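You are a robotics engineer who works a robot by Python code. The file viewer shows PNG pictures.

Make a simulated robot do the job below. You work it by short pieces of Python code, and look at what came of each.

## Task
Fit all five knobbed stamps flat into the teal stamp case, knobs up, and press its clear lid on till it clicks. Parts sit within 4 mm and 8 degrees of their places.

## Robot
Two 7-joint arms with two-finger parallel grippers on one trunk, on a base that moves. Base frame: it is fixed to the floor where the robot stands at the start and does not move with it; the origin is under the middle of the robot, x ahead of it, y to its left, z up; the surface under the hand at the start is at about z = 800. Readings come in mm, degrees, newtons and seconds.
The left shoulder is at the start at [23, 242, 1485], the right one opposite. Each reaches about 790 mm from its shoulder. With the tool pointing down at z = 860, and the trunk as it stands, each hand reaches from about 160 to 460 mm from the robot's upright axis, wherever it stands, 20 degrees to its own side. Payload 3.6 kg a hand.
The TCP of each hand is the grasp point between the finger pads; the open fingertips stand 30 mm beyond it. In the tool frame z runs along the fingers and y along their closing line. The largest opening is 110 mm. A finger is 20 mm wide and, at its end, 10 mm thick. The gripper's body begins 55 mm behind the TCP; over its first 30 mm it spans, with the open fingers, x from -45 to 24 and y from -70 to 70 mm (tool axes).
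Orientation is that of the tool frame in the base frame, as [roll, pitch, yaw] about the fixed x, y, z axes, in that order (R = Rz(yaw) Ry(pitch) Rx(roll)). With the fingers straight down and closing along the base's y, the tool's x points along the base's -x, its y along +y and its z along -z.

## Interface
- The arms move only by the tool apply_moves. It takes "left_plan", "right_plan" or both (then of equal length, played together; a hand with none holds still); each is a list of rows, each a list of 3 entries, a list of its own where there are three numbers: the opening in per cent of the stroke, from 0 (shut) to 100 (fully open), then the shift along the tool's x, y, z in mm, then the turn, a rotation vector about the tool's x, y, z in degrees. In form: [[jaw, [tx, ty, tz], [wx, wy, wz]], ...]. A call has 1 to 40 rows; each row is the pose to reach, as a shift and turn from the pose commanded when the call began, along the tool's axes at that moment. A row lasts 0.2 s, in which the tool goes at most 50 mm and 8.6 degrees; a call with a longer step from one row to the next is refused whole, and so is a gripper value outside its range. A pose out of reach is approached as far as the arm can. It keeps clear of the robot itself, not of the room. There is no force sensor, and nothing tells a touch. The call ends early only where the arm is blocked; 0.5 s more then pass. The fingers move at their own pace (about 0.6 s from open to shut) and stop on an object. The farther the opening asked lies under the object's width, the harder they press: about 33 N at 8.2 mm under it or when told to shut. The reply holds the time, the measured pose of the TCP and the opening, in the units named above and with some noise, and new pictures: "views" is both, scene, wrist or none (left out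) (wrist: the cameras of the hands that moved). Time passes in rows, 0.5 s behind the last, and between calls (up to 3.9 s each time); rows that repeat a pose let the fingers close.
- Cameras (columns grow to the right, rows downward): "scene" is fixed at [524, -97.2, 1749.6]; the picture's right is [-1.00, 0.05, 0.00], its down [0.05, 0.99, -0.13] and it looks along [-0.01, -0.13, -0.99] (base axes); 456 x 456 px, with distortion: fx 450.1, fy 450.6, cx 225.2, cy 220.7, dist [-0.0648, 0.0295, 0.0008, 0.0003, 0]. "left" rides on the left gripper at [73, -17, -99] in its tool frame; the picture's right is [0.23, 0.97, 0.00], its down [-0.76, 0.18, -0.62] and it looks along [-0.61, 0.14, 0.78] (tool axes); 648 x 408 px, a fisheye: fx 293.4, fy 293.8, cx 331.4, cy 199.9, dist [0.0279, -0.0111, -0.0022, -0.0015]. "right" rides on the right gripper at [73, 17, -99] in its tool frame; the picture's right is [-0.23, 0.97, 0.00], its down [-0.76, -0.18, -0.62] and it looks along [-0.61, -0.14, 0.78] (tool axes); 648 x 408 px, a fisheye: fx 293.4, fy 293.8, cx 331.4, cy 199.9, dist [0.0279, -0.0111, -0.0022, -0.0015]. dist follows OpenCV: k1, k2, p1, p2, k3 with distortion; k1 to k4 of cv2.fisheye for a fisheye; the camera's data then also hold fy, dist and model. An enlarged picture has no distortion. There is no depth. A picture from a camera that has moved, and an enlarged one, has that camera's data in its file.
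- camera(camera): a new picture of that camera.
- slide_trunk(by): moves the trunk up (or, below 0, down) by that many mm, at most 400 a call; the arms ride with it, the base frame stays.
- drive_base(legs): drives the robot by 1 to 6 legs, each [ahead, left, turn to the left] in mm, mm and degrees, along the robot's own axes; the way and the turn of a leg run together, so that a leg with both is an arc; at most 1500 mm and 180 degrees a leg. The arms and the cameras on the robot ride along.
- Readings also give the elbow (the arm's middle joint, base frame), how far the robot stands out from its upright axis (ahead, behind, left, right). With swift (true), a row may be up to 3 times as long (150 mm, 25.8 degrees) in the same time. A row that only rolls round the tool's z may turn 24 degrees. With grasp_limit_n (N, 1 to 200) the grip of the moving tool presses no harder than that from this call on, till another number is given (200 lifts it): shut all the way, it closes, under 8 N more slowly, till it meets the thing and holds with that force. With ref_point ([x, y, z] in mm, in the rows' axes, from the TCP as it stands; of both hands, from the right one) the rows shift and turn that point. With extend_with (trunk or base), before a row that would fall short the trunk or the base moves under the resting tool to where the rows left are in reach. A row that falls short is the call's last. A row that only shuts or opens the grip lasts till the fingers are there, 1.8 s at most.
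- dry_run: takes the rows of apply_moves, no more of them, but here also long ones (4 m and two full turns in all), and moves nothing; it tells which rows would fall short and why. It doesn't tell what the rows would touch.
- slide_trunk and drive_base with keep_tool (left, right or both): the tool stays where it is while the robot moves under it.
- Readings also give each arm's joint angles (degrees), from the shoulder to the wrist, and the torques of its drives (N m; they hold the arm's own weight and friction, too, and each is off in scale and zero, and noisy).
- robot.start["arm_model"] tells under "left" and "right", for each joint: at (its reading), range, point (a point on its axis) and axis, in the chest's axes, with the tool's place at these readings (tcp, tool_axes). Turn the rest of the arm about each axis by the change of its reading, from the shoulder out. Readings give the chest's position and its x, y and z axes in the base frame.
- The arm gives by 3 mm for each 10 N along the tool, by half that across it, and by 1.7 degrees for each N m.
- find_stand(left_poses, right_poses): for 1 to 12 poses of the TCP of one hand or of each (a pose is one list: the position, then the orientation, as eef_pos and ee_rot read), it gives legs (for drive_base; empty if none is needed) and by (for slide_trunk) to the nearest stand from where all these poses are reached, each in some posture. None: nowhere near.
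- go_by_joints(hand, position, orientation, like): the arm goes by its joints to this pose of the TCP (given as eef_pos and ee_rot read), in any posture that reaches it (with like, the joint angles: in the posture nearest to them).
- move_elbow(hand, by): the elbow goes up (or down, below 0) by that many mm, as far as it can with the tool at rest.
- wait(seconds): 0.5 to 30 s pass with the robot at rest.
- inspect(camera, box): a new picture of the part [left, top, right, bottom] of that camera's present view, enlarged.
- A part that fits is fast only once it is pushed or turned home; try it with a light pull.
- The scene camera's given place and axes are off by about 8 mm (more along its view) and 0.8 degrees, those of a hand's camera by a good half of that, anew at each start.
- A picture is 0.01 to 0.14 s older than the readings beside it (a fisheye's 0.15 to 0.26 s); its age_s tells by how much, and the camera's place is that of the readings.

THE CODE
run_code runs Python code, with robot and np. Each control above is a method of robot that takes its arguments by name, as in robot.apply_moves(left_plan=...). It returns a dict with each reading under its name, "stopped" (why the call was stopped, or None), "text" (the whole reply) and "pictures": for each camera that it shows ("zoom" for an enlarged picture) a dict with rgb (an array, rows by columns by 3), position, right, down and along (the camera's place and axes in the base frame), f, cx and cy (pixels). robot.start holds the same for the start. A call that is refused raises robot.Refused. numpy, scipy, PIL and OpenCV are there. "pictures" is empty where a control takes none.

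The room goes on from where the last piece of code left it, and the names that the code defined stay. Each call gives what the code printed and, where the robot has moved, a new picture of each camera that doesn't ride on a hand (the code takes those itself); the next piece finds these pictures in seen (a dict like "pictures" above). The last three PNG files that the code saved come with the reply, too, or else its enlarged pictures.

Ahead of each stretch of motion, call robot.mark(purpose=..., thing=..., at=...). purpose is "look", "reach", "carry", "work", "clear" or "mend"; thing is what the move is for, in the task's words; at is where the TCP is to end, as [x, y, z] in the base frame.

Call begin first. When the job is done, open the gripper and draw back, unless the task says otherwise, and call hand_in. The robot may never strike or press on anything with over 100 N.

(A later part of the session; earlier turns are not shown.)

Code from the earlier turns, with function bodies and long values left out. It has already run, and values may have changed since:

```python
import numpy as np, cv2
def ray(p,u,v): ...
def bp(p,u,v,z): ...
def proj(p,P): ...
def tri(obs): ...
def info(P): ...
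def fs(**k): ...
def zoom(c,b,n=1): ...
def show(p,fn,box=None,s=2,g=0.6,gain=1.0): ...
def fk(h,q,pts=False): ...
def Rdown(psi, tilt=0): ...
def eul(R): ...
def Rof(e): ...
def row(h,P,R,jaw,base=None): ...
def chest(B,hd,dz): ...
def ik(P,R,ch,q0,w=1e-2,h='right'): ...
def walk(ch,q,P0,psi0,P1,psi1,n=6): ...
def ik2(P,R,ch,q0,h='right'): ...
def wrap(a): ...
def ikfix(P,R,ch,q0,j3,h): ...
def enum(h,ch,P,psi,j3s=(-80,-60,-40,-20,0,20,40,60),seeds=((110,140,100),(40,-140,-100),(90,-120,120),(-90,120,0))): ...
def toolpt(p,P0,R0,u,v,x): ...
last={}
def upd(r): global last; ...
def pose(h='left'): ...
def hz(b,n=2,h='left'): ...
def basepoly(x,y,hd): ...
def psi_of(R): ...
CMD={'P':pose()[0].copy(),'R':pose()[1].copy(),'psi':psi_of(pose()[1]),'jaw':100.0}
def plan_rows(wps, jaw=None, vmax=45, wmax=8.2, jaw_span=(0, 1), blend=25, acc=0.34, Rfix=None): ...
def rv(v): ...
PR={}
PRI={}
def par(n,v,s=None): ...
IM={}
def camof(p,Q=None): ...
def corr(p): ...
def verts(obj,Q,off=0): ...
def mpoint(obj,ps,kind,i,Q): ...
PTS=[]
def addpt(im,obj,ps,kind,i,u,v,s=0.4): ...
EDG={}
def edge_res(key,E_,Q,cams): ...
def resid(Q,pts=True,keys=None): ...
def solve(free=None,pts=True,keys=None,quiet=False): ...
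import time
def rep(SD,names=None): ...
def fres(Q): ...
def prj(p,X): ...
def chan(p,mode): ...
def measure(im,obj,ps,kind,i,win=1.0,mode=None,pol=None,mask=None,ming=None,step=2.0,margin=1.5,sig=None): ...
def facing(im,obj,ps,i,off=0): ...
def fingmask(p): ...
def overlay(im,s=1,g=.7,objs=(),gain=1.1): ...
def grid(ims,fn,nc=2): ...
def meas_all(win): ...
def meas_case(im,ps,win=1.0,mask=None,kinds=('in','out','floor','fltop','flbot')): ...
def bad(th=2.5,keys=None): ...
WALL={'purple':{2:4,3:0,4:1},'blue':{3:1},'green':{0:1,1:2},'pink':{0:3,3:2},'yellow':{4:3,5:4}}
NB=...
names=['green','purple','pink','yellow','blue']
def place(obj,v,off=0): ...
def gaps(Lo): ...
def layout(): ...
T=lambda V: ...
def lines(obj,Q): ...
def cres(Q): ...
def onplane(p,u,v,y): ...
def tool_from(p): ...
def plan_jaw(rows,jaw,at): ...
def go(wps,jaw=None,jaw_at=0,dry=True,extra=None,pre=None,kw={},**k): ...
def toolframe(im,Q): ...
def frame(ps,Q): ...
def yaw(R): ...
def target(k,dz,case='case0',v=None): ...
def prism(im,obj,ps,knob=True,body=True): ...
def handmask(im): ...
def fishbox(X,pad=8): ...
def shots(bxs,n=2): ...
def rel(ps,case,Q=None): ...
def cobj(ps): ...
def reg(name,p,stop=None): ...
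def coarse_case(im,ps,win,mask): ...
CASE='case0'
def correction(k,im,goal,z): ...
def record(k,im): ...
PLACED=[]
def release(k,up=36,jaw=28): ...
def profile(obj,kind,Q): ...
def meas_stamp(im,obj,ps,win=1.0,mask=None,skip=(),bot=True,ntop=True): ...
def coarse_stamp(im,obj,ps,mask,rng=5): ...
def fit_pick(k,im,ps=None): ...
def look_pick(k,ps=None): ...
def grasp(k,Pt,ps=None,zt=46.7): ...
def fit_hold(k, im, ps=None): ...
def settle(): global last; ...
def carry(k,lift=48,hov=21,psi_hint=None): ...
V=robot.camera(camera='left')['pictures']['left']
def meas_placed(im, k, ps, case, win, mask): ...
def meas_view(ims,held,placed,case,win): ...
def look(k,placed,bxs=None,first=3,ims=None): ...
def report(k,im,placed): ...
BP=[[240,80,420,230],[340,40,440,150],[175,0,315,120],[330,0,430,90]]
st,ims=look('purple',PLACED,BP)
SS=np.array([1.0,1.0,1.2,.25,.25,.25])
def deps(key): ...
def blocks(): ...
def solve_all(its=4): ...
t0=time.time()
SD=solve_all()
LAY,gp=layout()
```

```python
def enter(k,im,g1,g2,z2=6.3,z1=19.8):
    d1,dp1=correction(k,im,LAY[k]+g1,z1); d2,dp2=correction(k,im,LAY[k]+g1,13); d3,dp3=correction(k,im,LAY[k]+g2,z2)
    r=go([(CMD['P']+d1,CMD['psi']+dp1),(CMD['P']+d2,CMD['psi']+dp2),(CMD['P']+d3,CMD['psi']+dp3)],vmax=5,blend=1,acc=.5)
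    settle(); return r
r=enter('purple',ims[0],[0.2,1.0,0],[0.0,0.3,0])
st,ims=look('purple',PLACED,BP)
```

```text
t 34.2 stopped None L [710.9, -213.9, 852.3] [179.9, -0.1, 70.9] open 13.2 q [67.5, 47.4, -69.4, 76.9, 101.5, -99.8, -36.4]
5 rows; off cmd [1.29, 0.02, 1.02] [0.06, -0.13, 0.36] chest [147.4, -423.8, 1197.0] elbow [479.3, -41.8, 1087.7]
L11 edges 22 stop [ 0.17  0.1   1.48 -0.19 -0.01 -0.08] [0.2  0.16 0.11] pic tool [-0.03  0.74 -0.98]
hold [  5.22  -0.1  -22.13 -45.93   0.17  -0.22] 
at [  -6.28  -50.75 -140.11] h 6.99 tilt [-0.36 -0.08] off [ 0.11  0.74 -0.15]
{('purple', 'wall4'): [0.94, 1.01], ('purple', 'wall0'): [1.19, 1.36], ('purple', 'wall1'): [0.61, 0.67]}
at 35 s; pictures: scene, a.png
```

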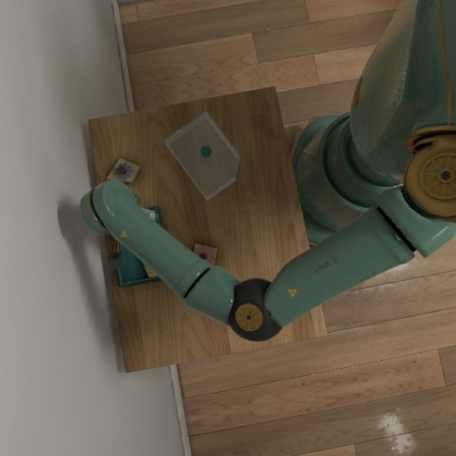

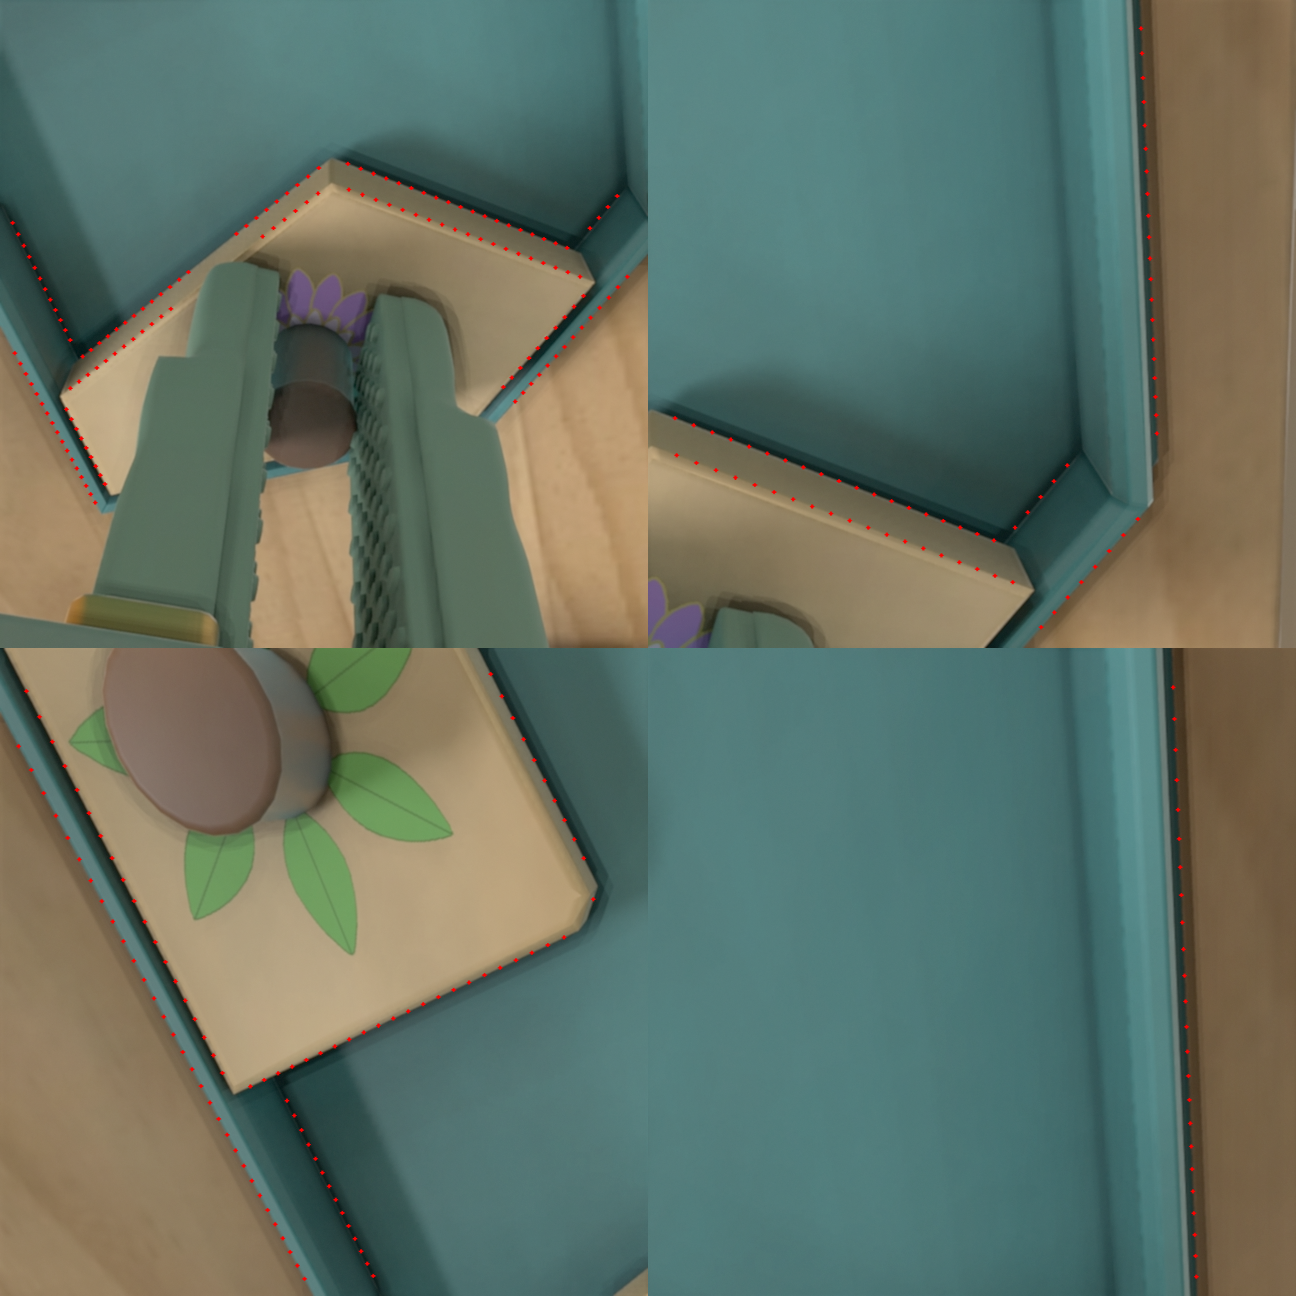

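```python
def setdown(k,im,g,z=4.7):
    v,h,_=rel('H:%s:%s'%(k,im),CASE)
    d1,dp1=correction(k,im,LAY[k]+g,max(z+.8,min(h,6.2))); d2,dp2=correction(k,im,LAY[k]+g,z)
    r=go([(CMD['P']+d1,CMD['psi']+dp1),(CMD['P']+d2,CMD['psi']+dp2)],vmax=2.5,blend=.3,acc=.6)
    c=PR['pose_'+CASE]; v=LAY[k]+g; par('pose_'+k+'in',[*(c[:2]+rv([0,0,c[2]])[:2,:2]@v[:2]),c[2]+v[2]],[3,3,3]); PLACED.append((k,k+'in'))
r=setdown('purple',ims[0],[0,-0.4,0])
r=release('purple',jaw=28)
v=PR['pose_pink0']
robot.mark(purpose='reach',thing='pink stamp',at=[float(v[0]),float(v[1]),846.])
r=go([([v[0],v[1],882],-107)],jaw=42); settle()
im,Pt=look_pick('pink')
def scene_check(tag):
    a,b=tag+'a',tag+'b'; reg(a,zoom('scene',[104,200,180,276],3)); reg(b,zoom('scene',[104,220,180,296],3))
    par('pose_'+tag,PR['pose_'+CASE],[3,3,3])
    for w in (1.5,.6):
        for s_ in (a,b):
            m=np.zeros((456,456),bool)
            for k,ps in PLACED: m|=prism(s_,k,ps,body=False)
            for k,ps in PLACED: meas_placed(s_,k,ps,tag,w,m)
            for k,ps in PLACED: m|=prism(s_,k,ps)
            meas_case(s_,tag,w,m)
        keys=[q for q in EDG if q[0] in (a,b)]; solve(['pose_'+tag]+['pose_'+ps for k,ps in PLACED],False,keys,quiet=True)
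    bad(2.5,keys); print('case moved',PR['pose_'+tag]-PR['pose_'+CASE],{k:(rel(ps,tag)[0]-LAY[k]).round(2).tolist() for k,ps in PLACED})
    grid([overlay(a,2),overlay(b,2)],'b.png')
    for q in [q for q in EDG if q[2]==tag]: EDG.pop(q)
    PRI.pop('pose_'+tag); return PR.pop('pose_'+tag)
```

```text
t 35.3 stopped None L [709.9, -214.7, 850.1] [179.9, -0.1, 71.0] open 13.2 q [67.4, 47.3, -69.4, 77.0, 101.4, -99.7, -36.2]
2 rows; off cmd [0.23, 0.36, 1.1] [0.06, -0.13, 0.31] chest [146.9, -423.9, 1197.1] elbow [481.5, -46.3, 1086.0]
t 36.8 stopped None L [709.1, -214.6, 886.3] [179.9, -0.1, 71.0] open 30.6 q [70.8, 49.1, -69.3, 80.4, 105.8, -104.9, -32.4]
4 rows; off cmd [-0.57, 0.46, 1.3] [0.06, -0.13, 0.31] chest [147.4, -423.9, 1197.0] elbow [482.8, -37.1, 1102.7]
t 38.4 stopped None L [570.2, -138.7, 882.6] [179.9, -0.1, 73.4] open 46.5 q [58.5, 77.0, -69.2, 116.2, 102.0, -92.9, -24.5]
6 rows; off cmd [-0.56, -0.99, 0.6] [0.07, -0.12, 0.4] chest [147.2, -423.7, 1197.0] elbow [380.0, 71.4, 1143.2]
L12 5 stop [ 1.65  0.04 -0.18  0.11 -0.16  0.05] tool true - cmd [-0.41 -1.14 -0.1 ] knob - tool [  0.41   1.14 -83.03]
at 39 s; pictures: scene, a.png
```

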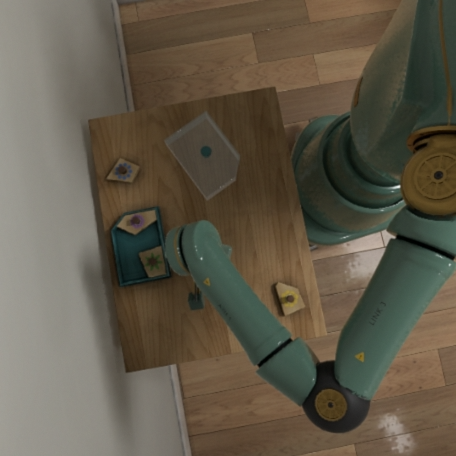

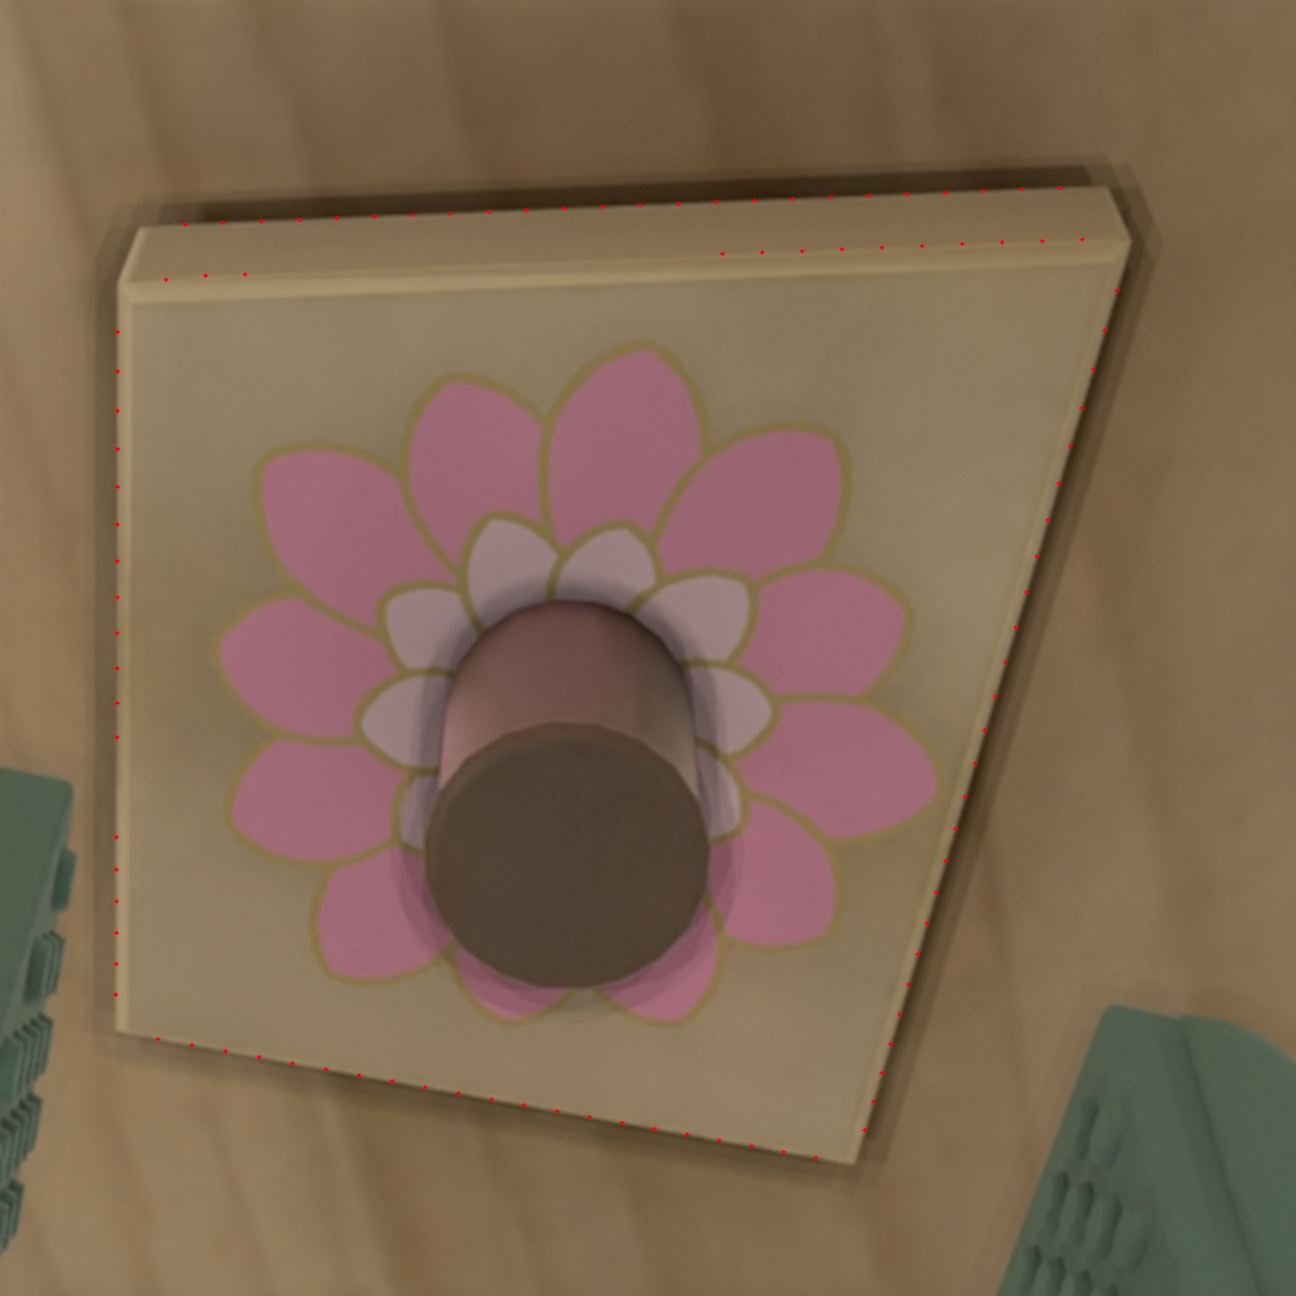

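```python
cp=scene_check('S12')
im=grasp('pink',Pt); fit_hold('pink',im)
```

```text
case moved [ 0.03  0.02 -0.05] {'green': [-0.42, 0.01, -0.29], 'purple': [-0.53, -0.2, -0.02]}
t 40.9 stopped None L [571.6, -136.5, 845.2] [-180.0, -0.1, 73.4] open 13.4 q [54.6, 74.7, -70.5, 112.5, 96.6, -87.5, -27.5]
5 rows; off cmd [0.43, 0.07, -0.47] [0.1, -0.03, 0.4] chest [147.3, -423.7, 1197.0] elbow [385.5, 65.3, 1125.2]
hold [  1.09  -0.15 106.78 -46.28   0.13  -0.1 ] edges 5 stop [ 0.85 -0.79 -0.37  0.11 -0.05 -0.  ] [0.96 0.96 0.22 0.2  0.24 0.25] turned 0.17428635120475194
at 41 s; pictures: scene, b.png, a.png
```

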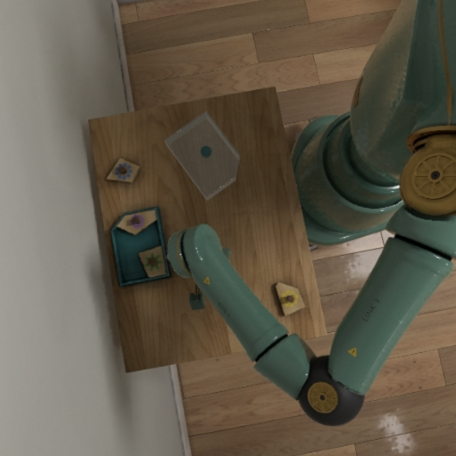

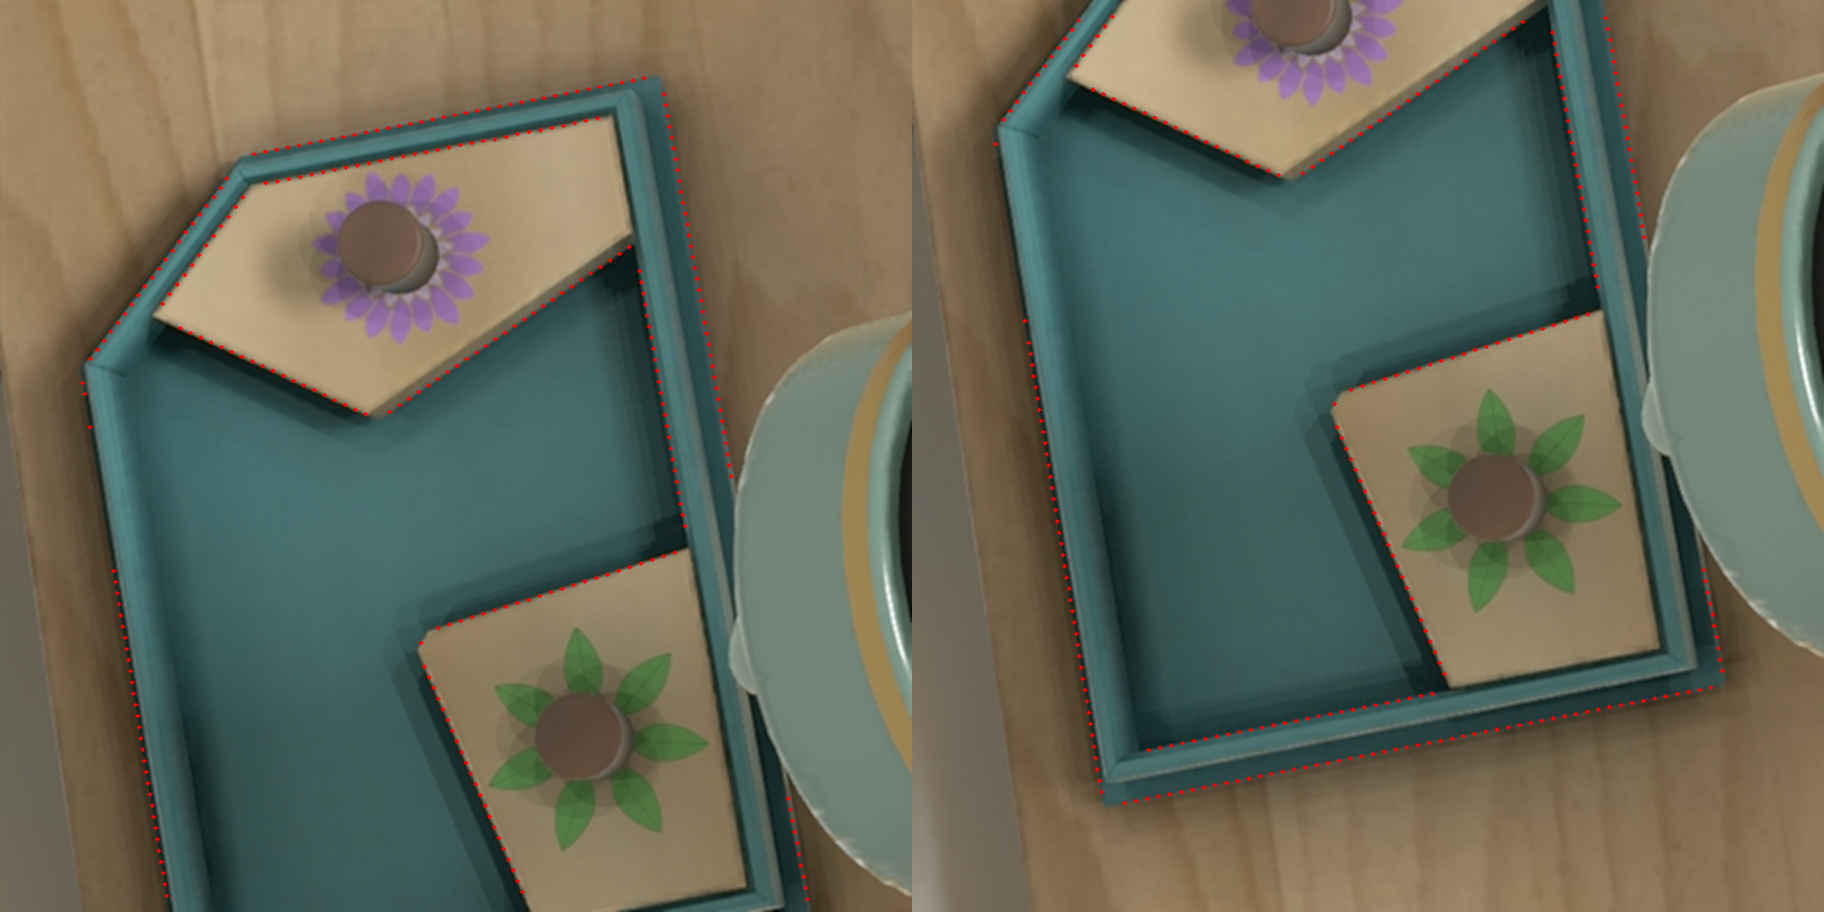

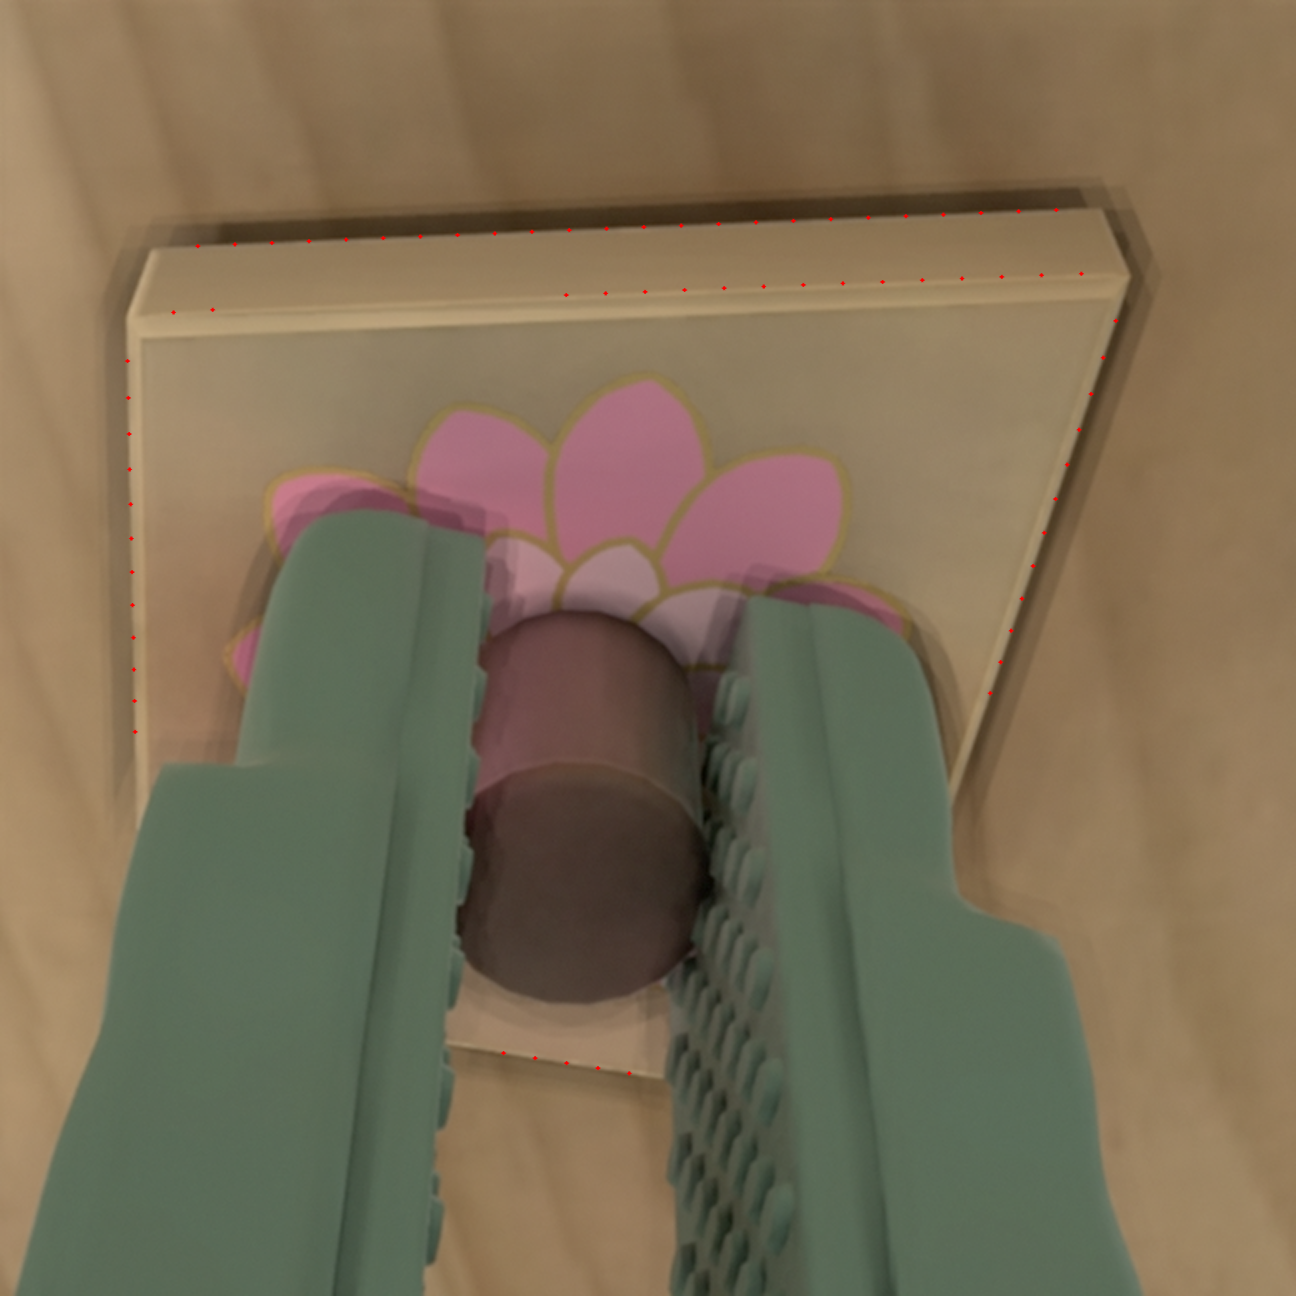

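```python
reg('_s',dict(seen['scene'])); print('bulge',[(bp(corr(IM['_s']),166,250,z)-CMD['P'])[:2] for z in (1020,1035,1050)])
r=carry('pink')
V=robot.camera(camera='left')['pictures']['left']; show(V,'b.png',s=2,g=.8);
BK=[[255,70,405,220],[130,40,280,190],[250,0,400,130],[150,110,270,230]]
st,ims=look('pink',PLACED,BK)
```

```text
bulge [array([49.23, -4.99]), array([47.2 , -3.93]), array([45.17, -2.87])]
to [ 719.69 -118.32  866.16] 7.208260158795838
t 44.9 stopped None L [721.2, -116.8, 865.7] [-179.8, 0.2, -172.5] open 13.4 q [70.7, 57.2, -73.3, 73.2, 106.6, -95.1, 66.0]
18 rows; off cmd [1.51, 1.52, -0.46] [-0.17, -0.22, 0.29] chest [147.5, -423.8, 1196.7] elbow [462.4, 2.5, 1115.3]
L14 edges 41 stop [-1.12 -0.51 -0.23  0.04  0.09 -0.03] [0.09 0.08 0.11] pic tool [ 0.85  1.51 -0.05]
hold [  1.16  -0.19 106.78 -46.38   0.02  -0.13] 
at [ 21.65  46.76 105.32] h 20.62 tilt [-0.07 -0.2 ] off [0.02 0.91 0.12]
{('pink', 'wall3'): [0.52, 0.43], ('pink', 'wall2'): [-0.33, -0.45], ('green', 'pink'): [1.75, 1.37]}
at 45 s; pictures: scene, b.png, a.png
```

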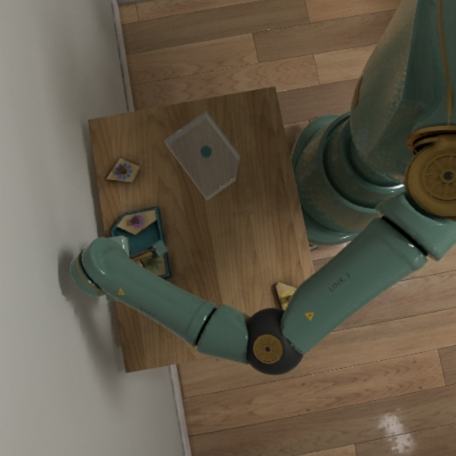

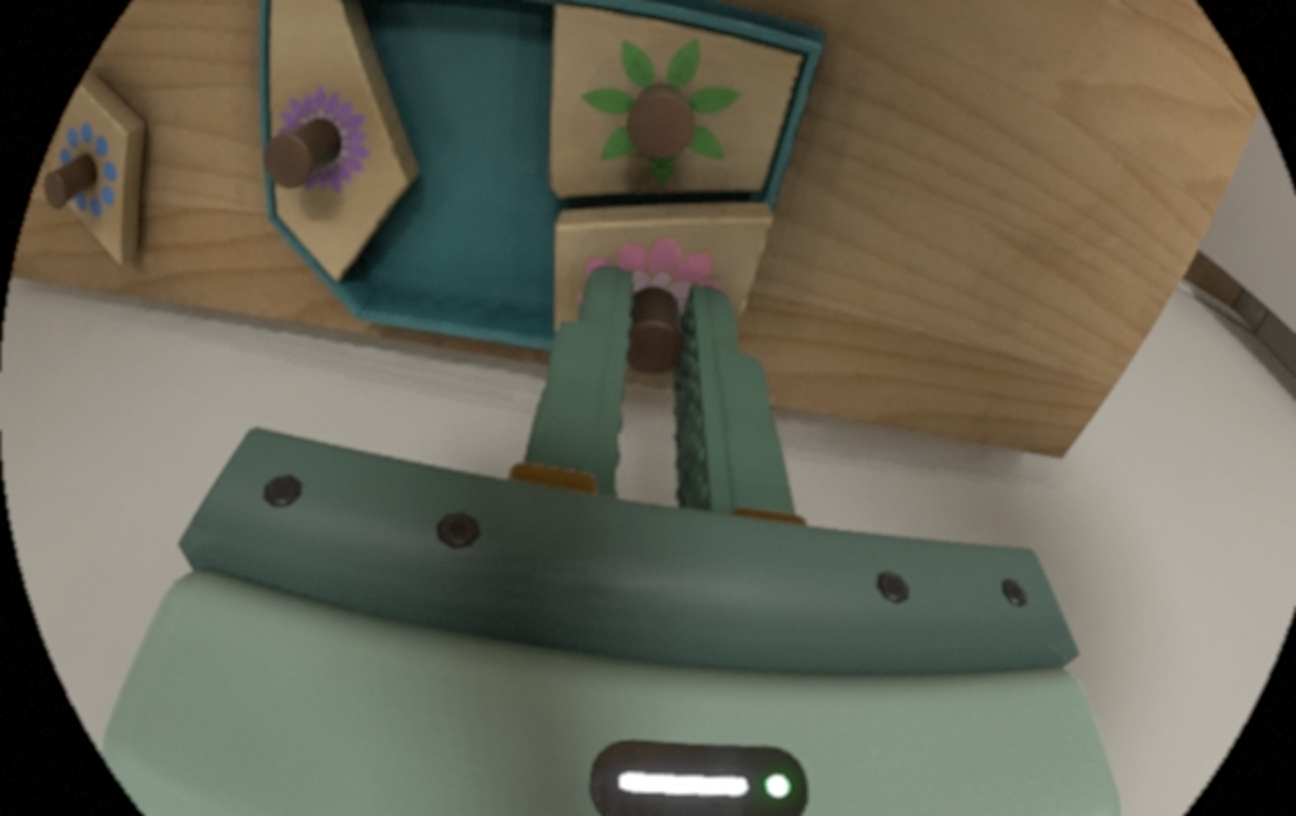

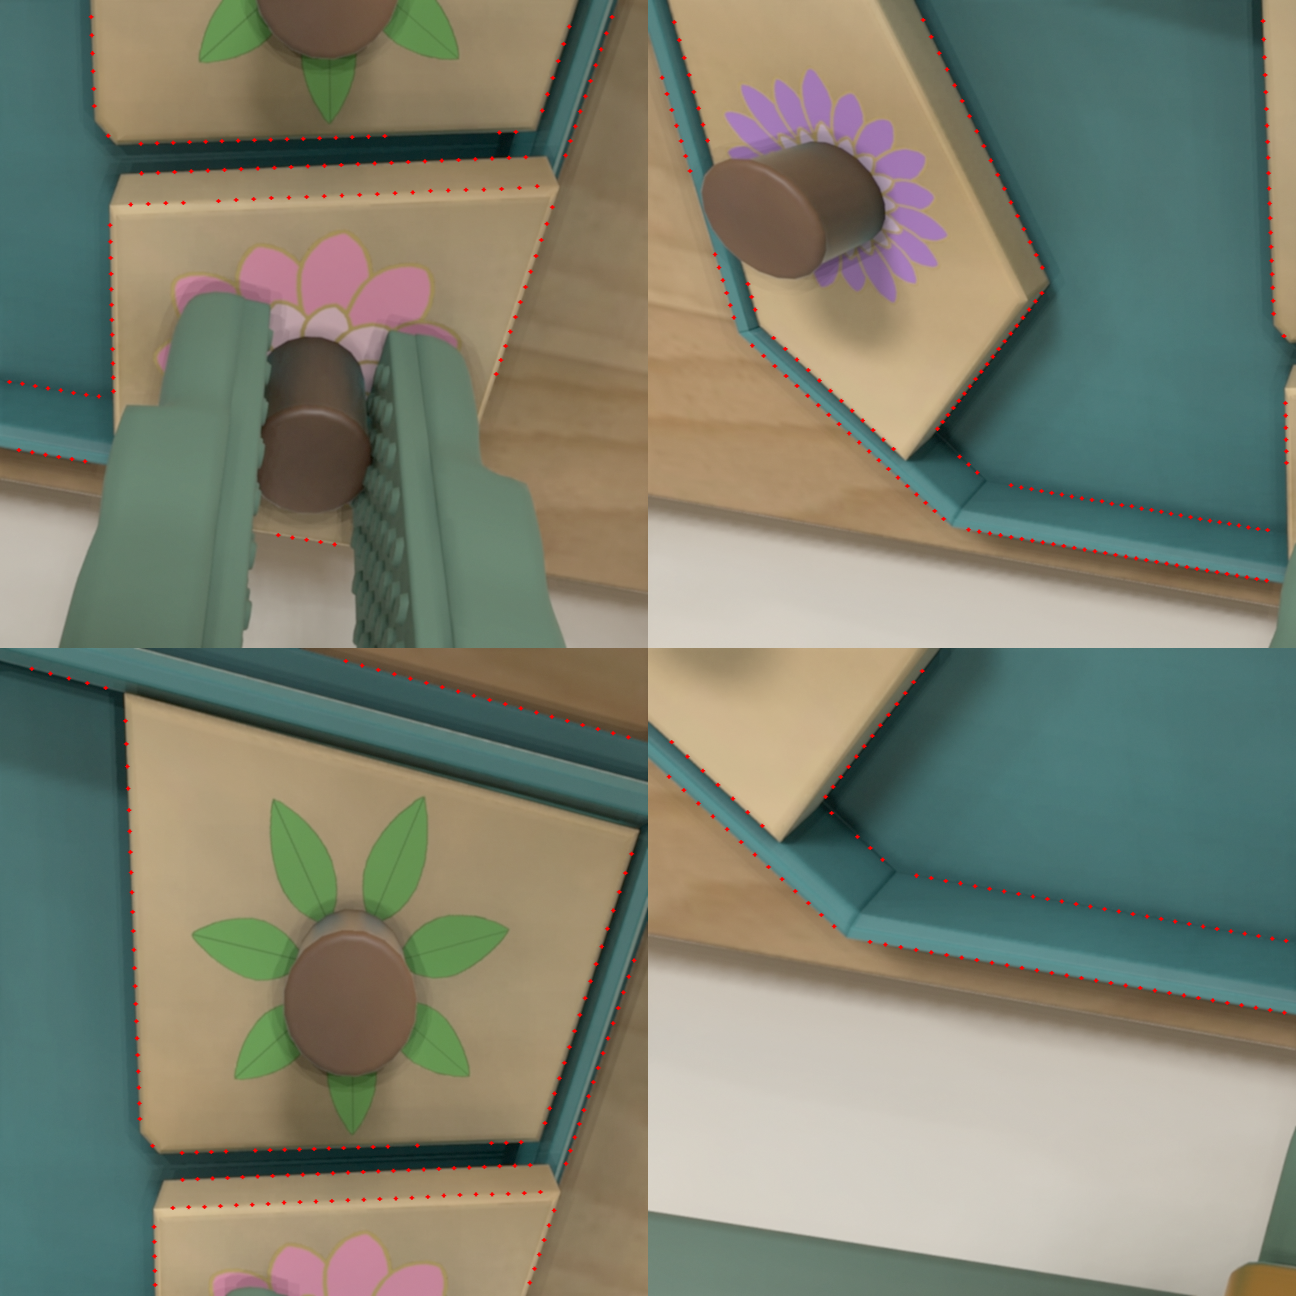

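```python
SD=solve_all(); bad(); LAY,gp=layout(); print(gp,{k:(rel(ps,CASE)[0]-LAY[k]).round(2).tolist() for k,ps in PLACED}); report('pink',ims[0],PLACED)
r=enter('pink',ims[0],[-0.3,-0.6,0],[-0.1,-0.2,0],z1=19.6)
st,ims=look('pink',PLACED,BK)
```

```text
it 2 chi2 141.3 n 833
[0.47 1.05] {'green': [-0.37, 0.01, -0.47], 'purple': [-0.53, -0.09, -0.04]}
hold [  1.1   -0.18 106.74 -46.36   0.07  -0.08] 
at [ 21.65  46.79 105.31] h 20.59 tilt [ 0.  -0.2] off [-0.03  0.86  0.1 ]
{('pink', 'wall3'): [0.47, 0.42], ('pink', 'wall2'): [-0.35, -0.41], ('green', 'pink'): [1.82, 1.26]}
t 46.4 stopped None L [720.1, -119.0, 853.8] [-179.8, 0.1, -172.5] open 13.4 q [69.3, 56.3, -73.3, 72.0, 105.3, -93.1, 64.9]
4 rows; off cmd [0.32, 0.37, 1.94] [-0.19, -0.12, 0.39] chest [147.5, -423.7, 1196.7] elbow [461.9, -4.5, 1105.9]
L15 edges 35 stop [-2.2   0.65 -0.5   0.11  0.13 -0.12] [0.12 0.07 0.1 ] pic tool [ 1.79 -0.21  0.2 ]
hold [  1.07  -0.16 106.72 -46.32   0.09   0.03] 
at [ 21.29  45.09 105.27] h 6.45 tilt [0.02 0.02] off [-0.39 -0.84  0.06]
{('pink', 'wall3'): [0.82, 0.8], ('pink', 'wall2'): [1.33, 1.3], ('green', 'pink'): [1.05, 0.53]}
at 47 s; pictures: scene, a.png
```

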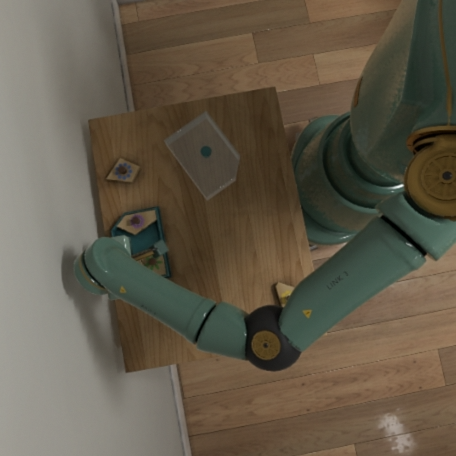

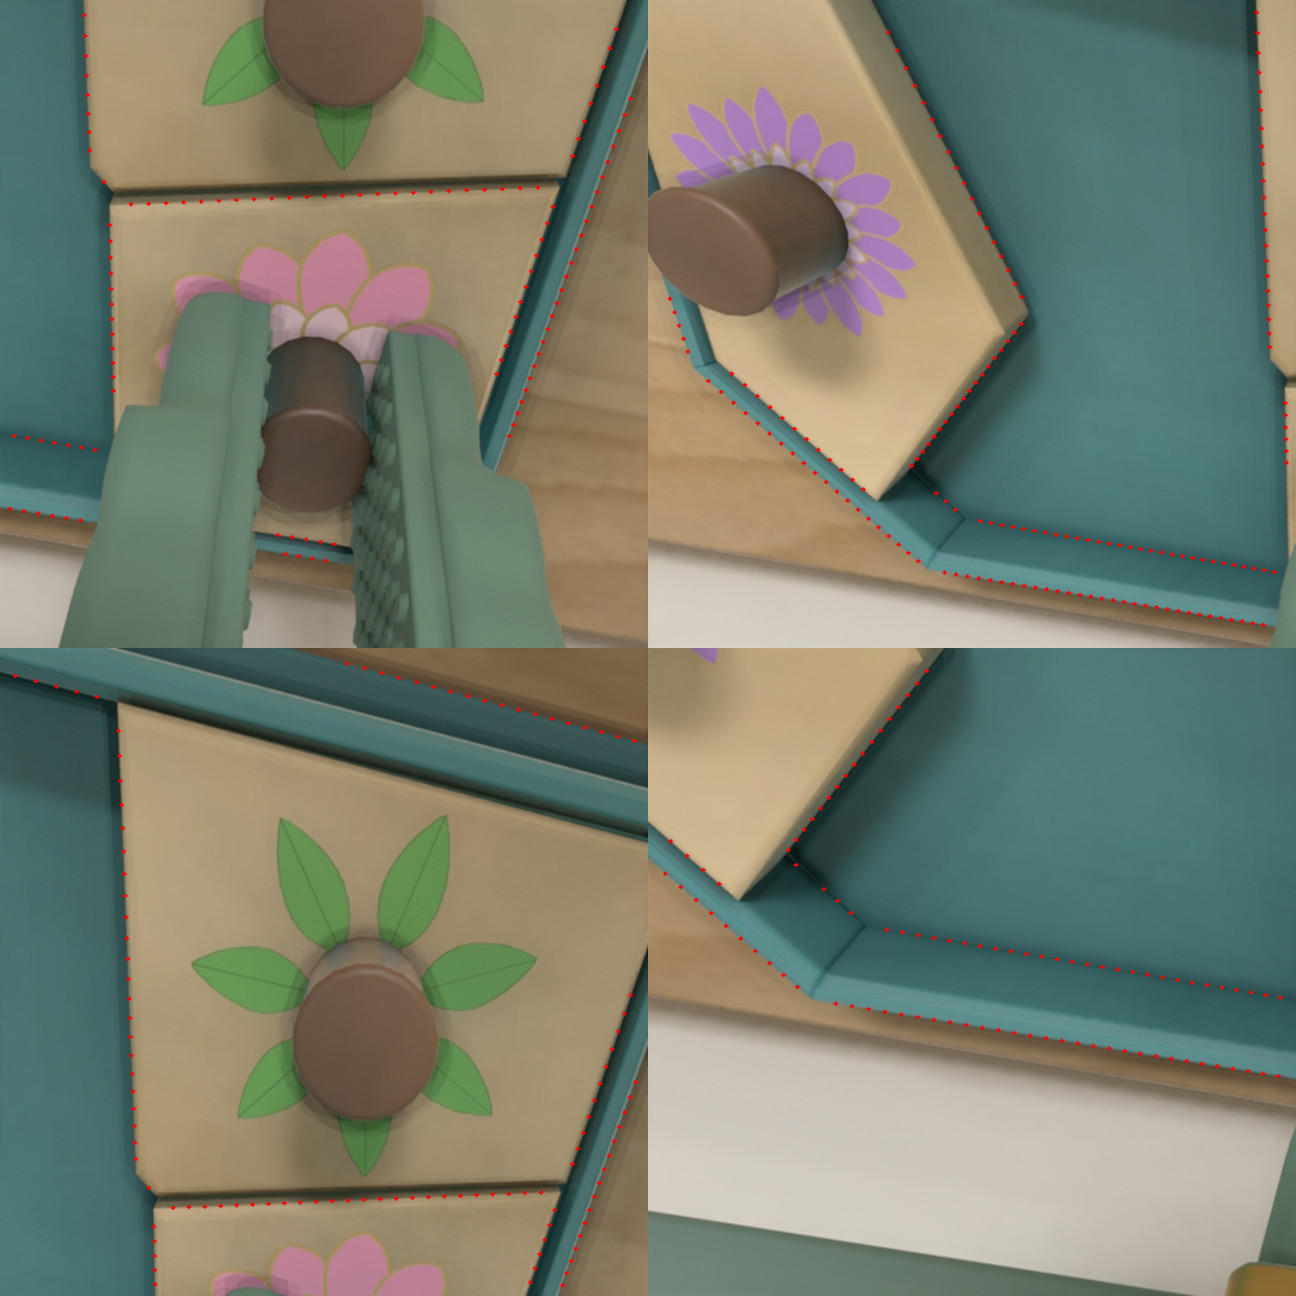

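```python
r=setdown('pink',ims[0],[0.15,0.5,0])
r=release('pink',jaw=28)
v=PR['pose_yellow0']
robot.mark(purpose='reach',thing='yellow stamp',at=[float(v[0]),float(v[1]),846.])
r=go([([v[0],v[1],882],14)],jaw=42)
if r:
    settle(); im,Pt=look_pick('yellow'); cp=scene_check('S16')
```

```text
t 47.5 stopped None L [719.6, -116.8, 849.6] [-179.8, 0.2, -172.5] open 13.4 q [69.1, 56.4, -73.2, 71.8, 105.2, -92.8, 64.5]
2 rows; off cmd [-0.51, 1.17, -0.51] [-0.17, -0.22, 0.46] chest [147.4, -424.0, 1196.8] elbow [462.8, -2.0, 1109.2]
t 49.0 stopped None L [721.7, -117.1, 885.0] [-179.9, -0.3, -172.5] open 30.7 q [72.6, 58.2, -72.8, 74.7, 109.1, -98.9, 68.0]
4 rows; off cmd [1.59, 0.87, -1.11] [-0.14, 0.28, 0.46] chest [147.4, -423.8, 1196.7] elbow [460.4, 2.1, 1123.0]
t 51.5 stopped None L [394.3, -46.5, 882.2] [179.9, 0.1, -165.8] open 46.4 q [56.6, 113.2, -92.8, 141.7, 81.1, -61.9, 82.7]
10 rows; off cmd [-0.04, -1.46, 0.2] [0.12, -0.07, 0.2] chest [147.6, -423.9, 1196.1] elbow [234.9, 112.5, 1259.1]
L16 6 stop [-0.46  1.03  0.45  0.05  0.1   0.02] tool true - cmd [-0.39 -0.77  0.22] knob - tool [  0.39   0.77 -83.43]
case moved [-0.01  0.13 -0.04] {'green': [-0.83, -0.13, -0.1], 'purple': [-0.52, -0.23, 0.0], 'pink': [-0.25, 0.21, -0.1]}
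at 52 s; pictures: scene, a.png, b.png
```

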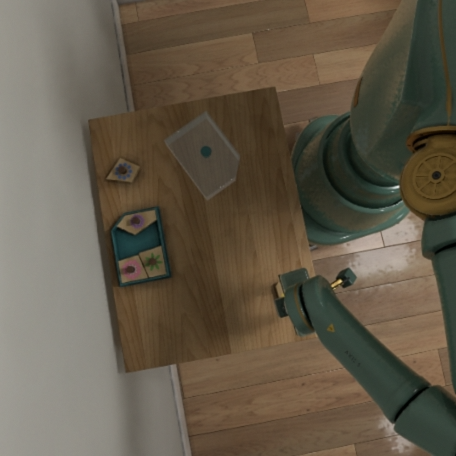

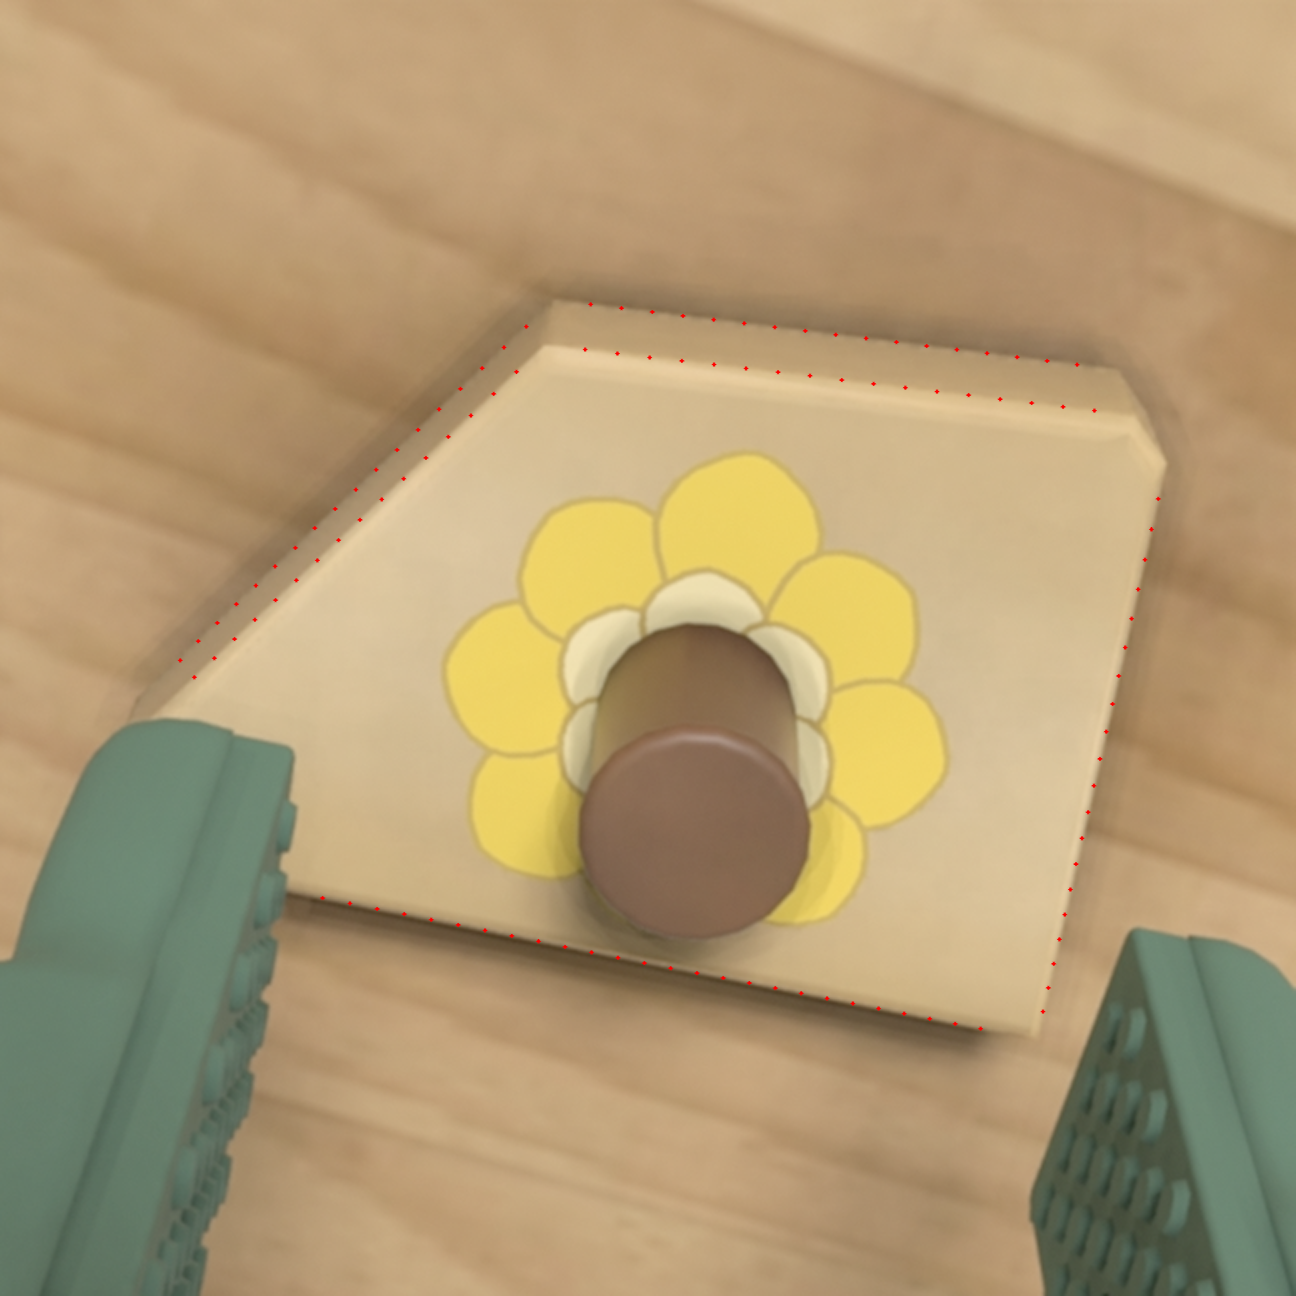

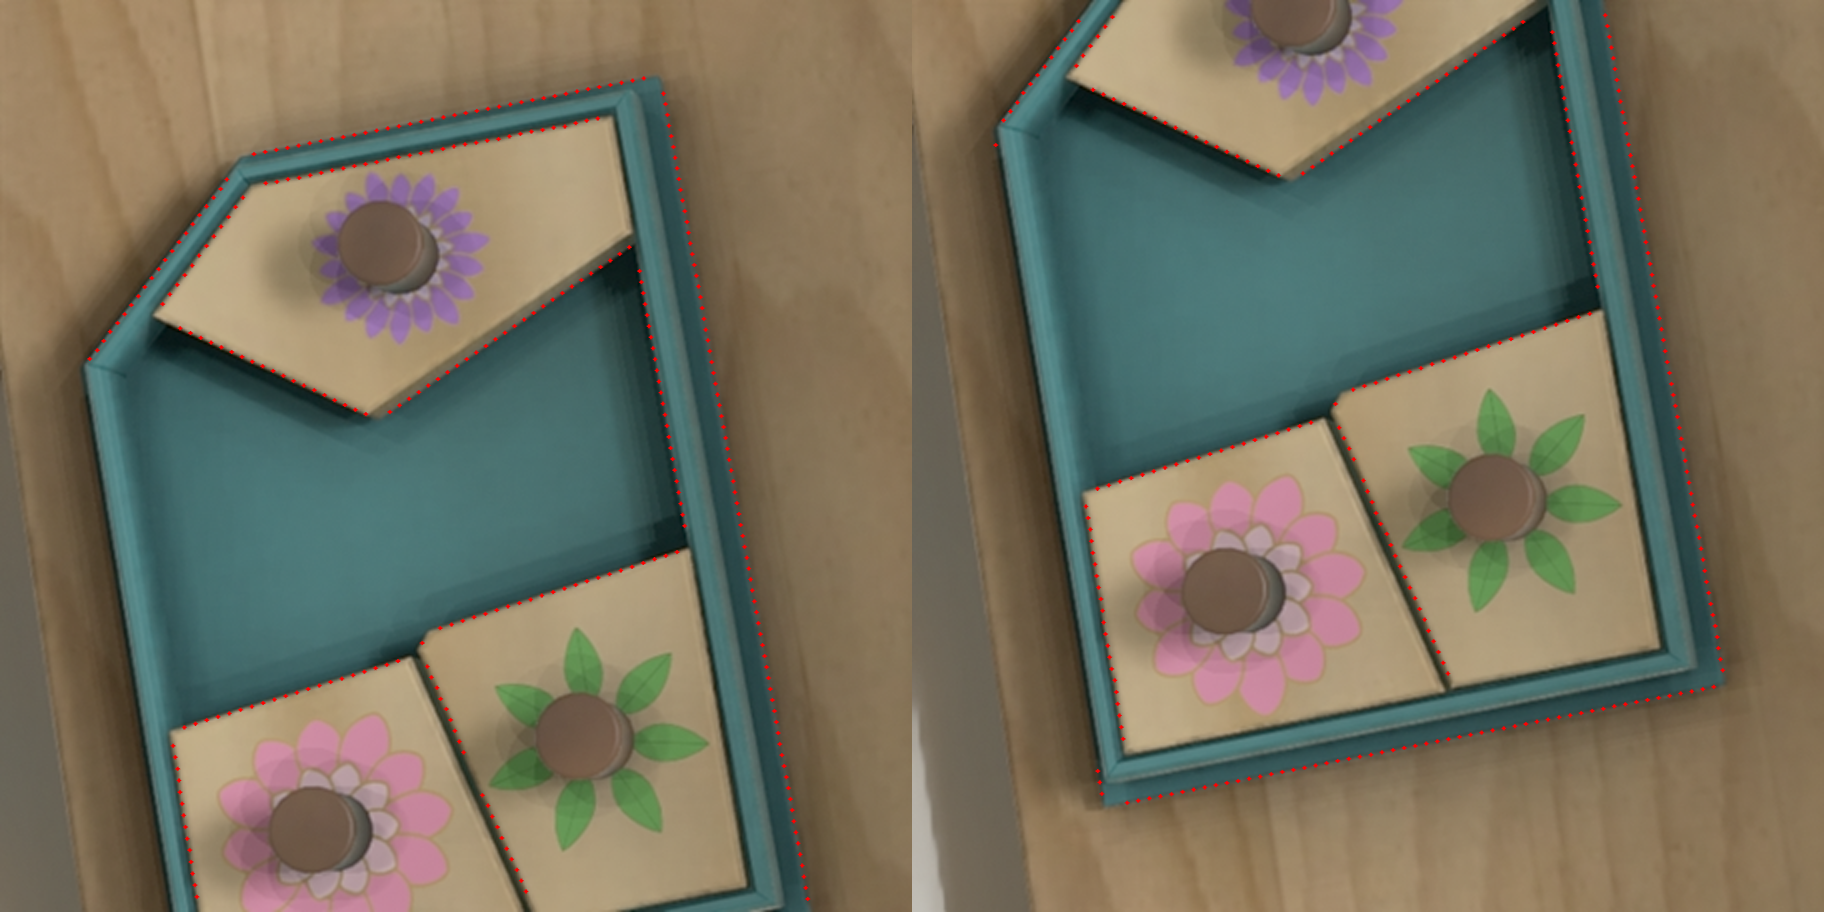

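```python
for q in [q for q in EDG if q[0].startswith('S16') and q[1]=='green']: EDG.pop(q)
im=grasp('yellow',Pt); fit_hold('yellow',im)
SD=solve_all(); bad(); LAY,gp=layout(); print(gp,{k:(rel(ps,CASE)[0]-LAY[k]).round(2).tolist() for k,ps in PLACED})
```

```text
t 53.8 stopped None L [396.0, -44.1, 845.6] [-180.0, -0.1, -165.8] open 13.2 q [54.9, 107.3, -97.4, 137.3, 73.1, -57.7, 85.9]
5 rows; off cmd [1.27, 0.17, 0.33] [-0.02, 0.1, 0.2] chest [147.5, -423.7, 1196.1] elbow [260.0, 113.8, 1234.3]
hold [ -0.15   0.08 -14.1  -46.44   0.06  -0.19] edges 8 stop [-0.06  0.51 -1.13 -0.05  0.12  0.  ] [0.96 0.96 0.23 0.23 0.23 0.25] turned -0.023602937639081667
it 2 chi2 156.7 n 949
[0.47 1.04] {'green': [-0.38, 0.01, -0.46], 'purple': [-0.53, -0.09, -0.03], 'pink': [-0.2, 0.34, -0.13]}
at 54 s; pictures: scene, a.png
```

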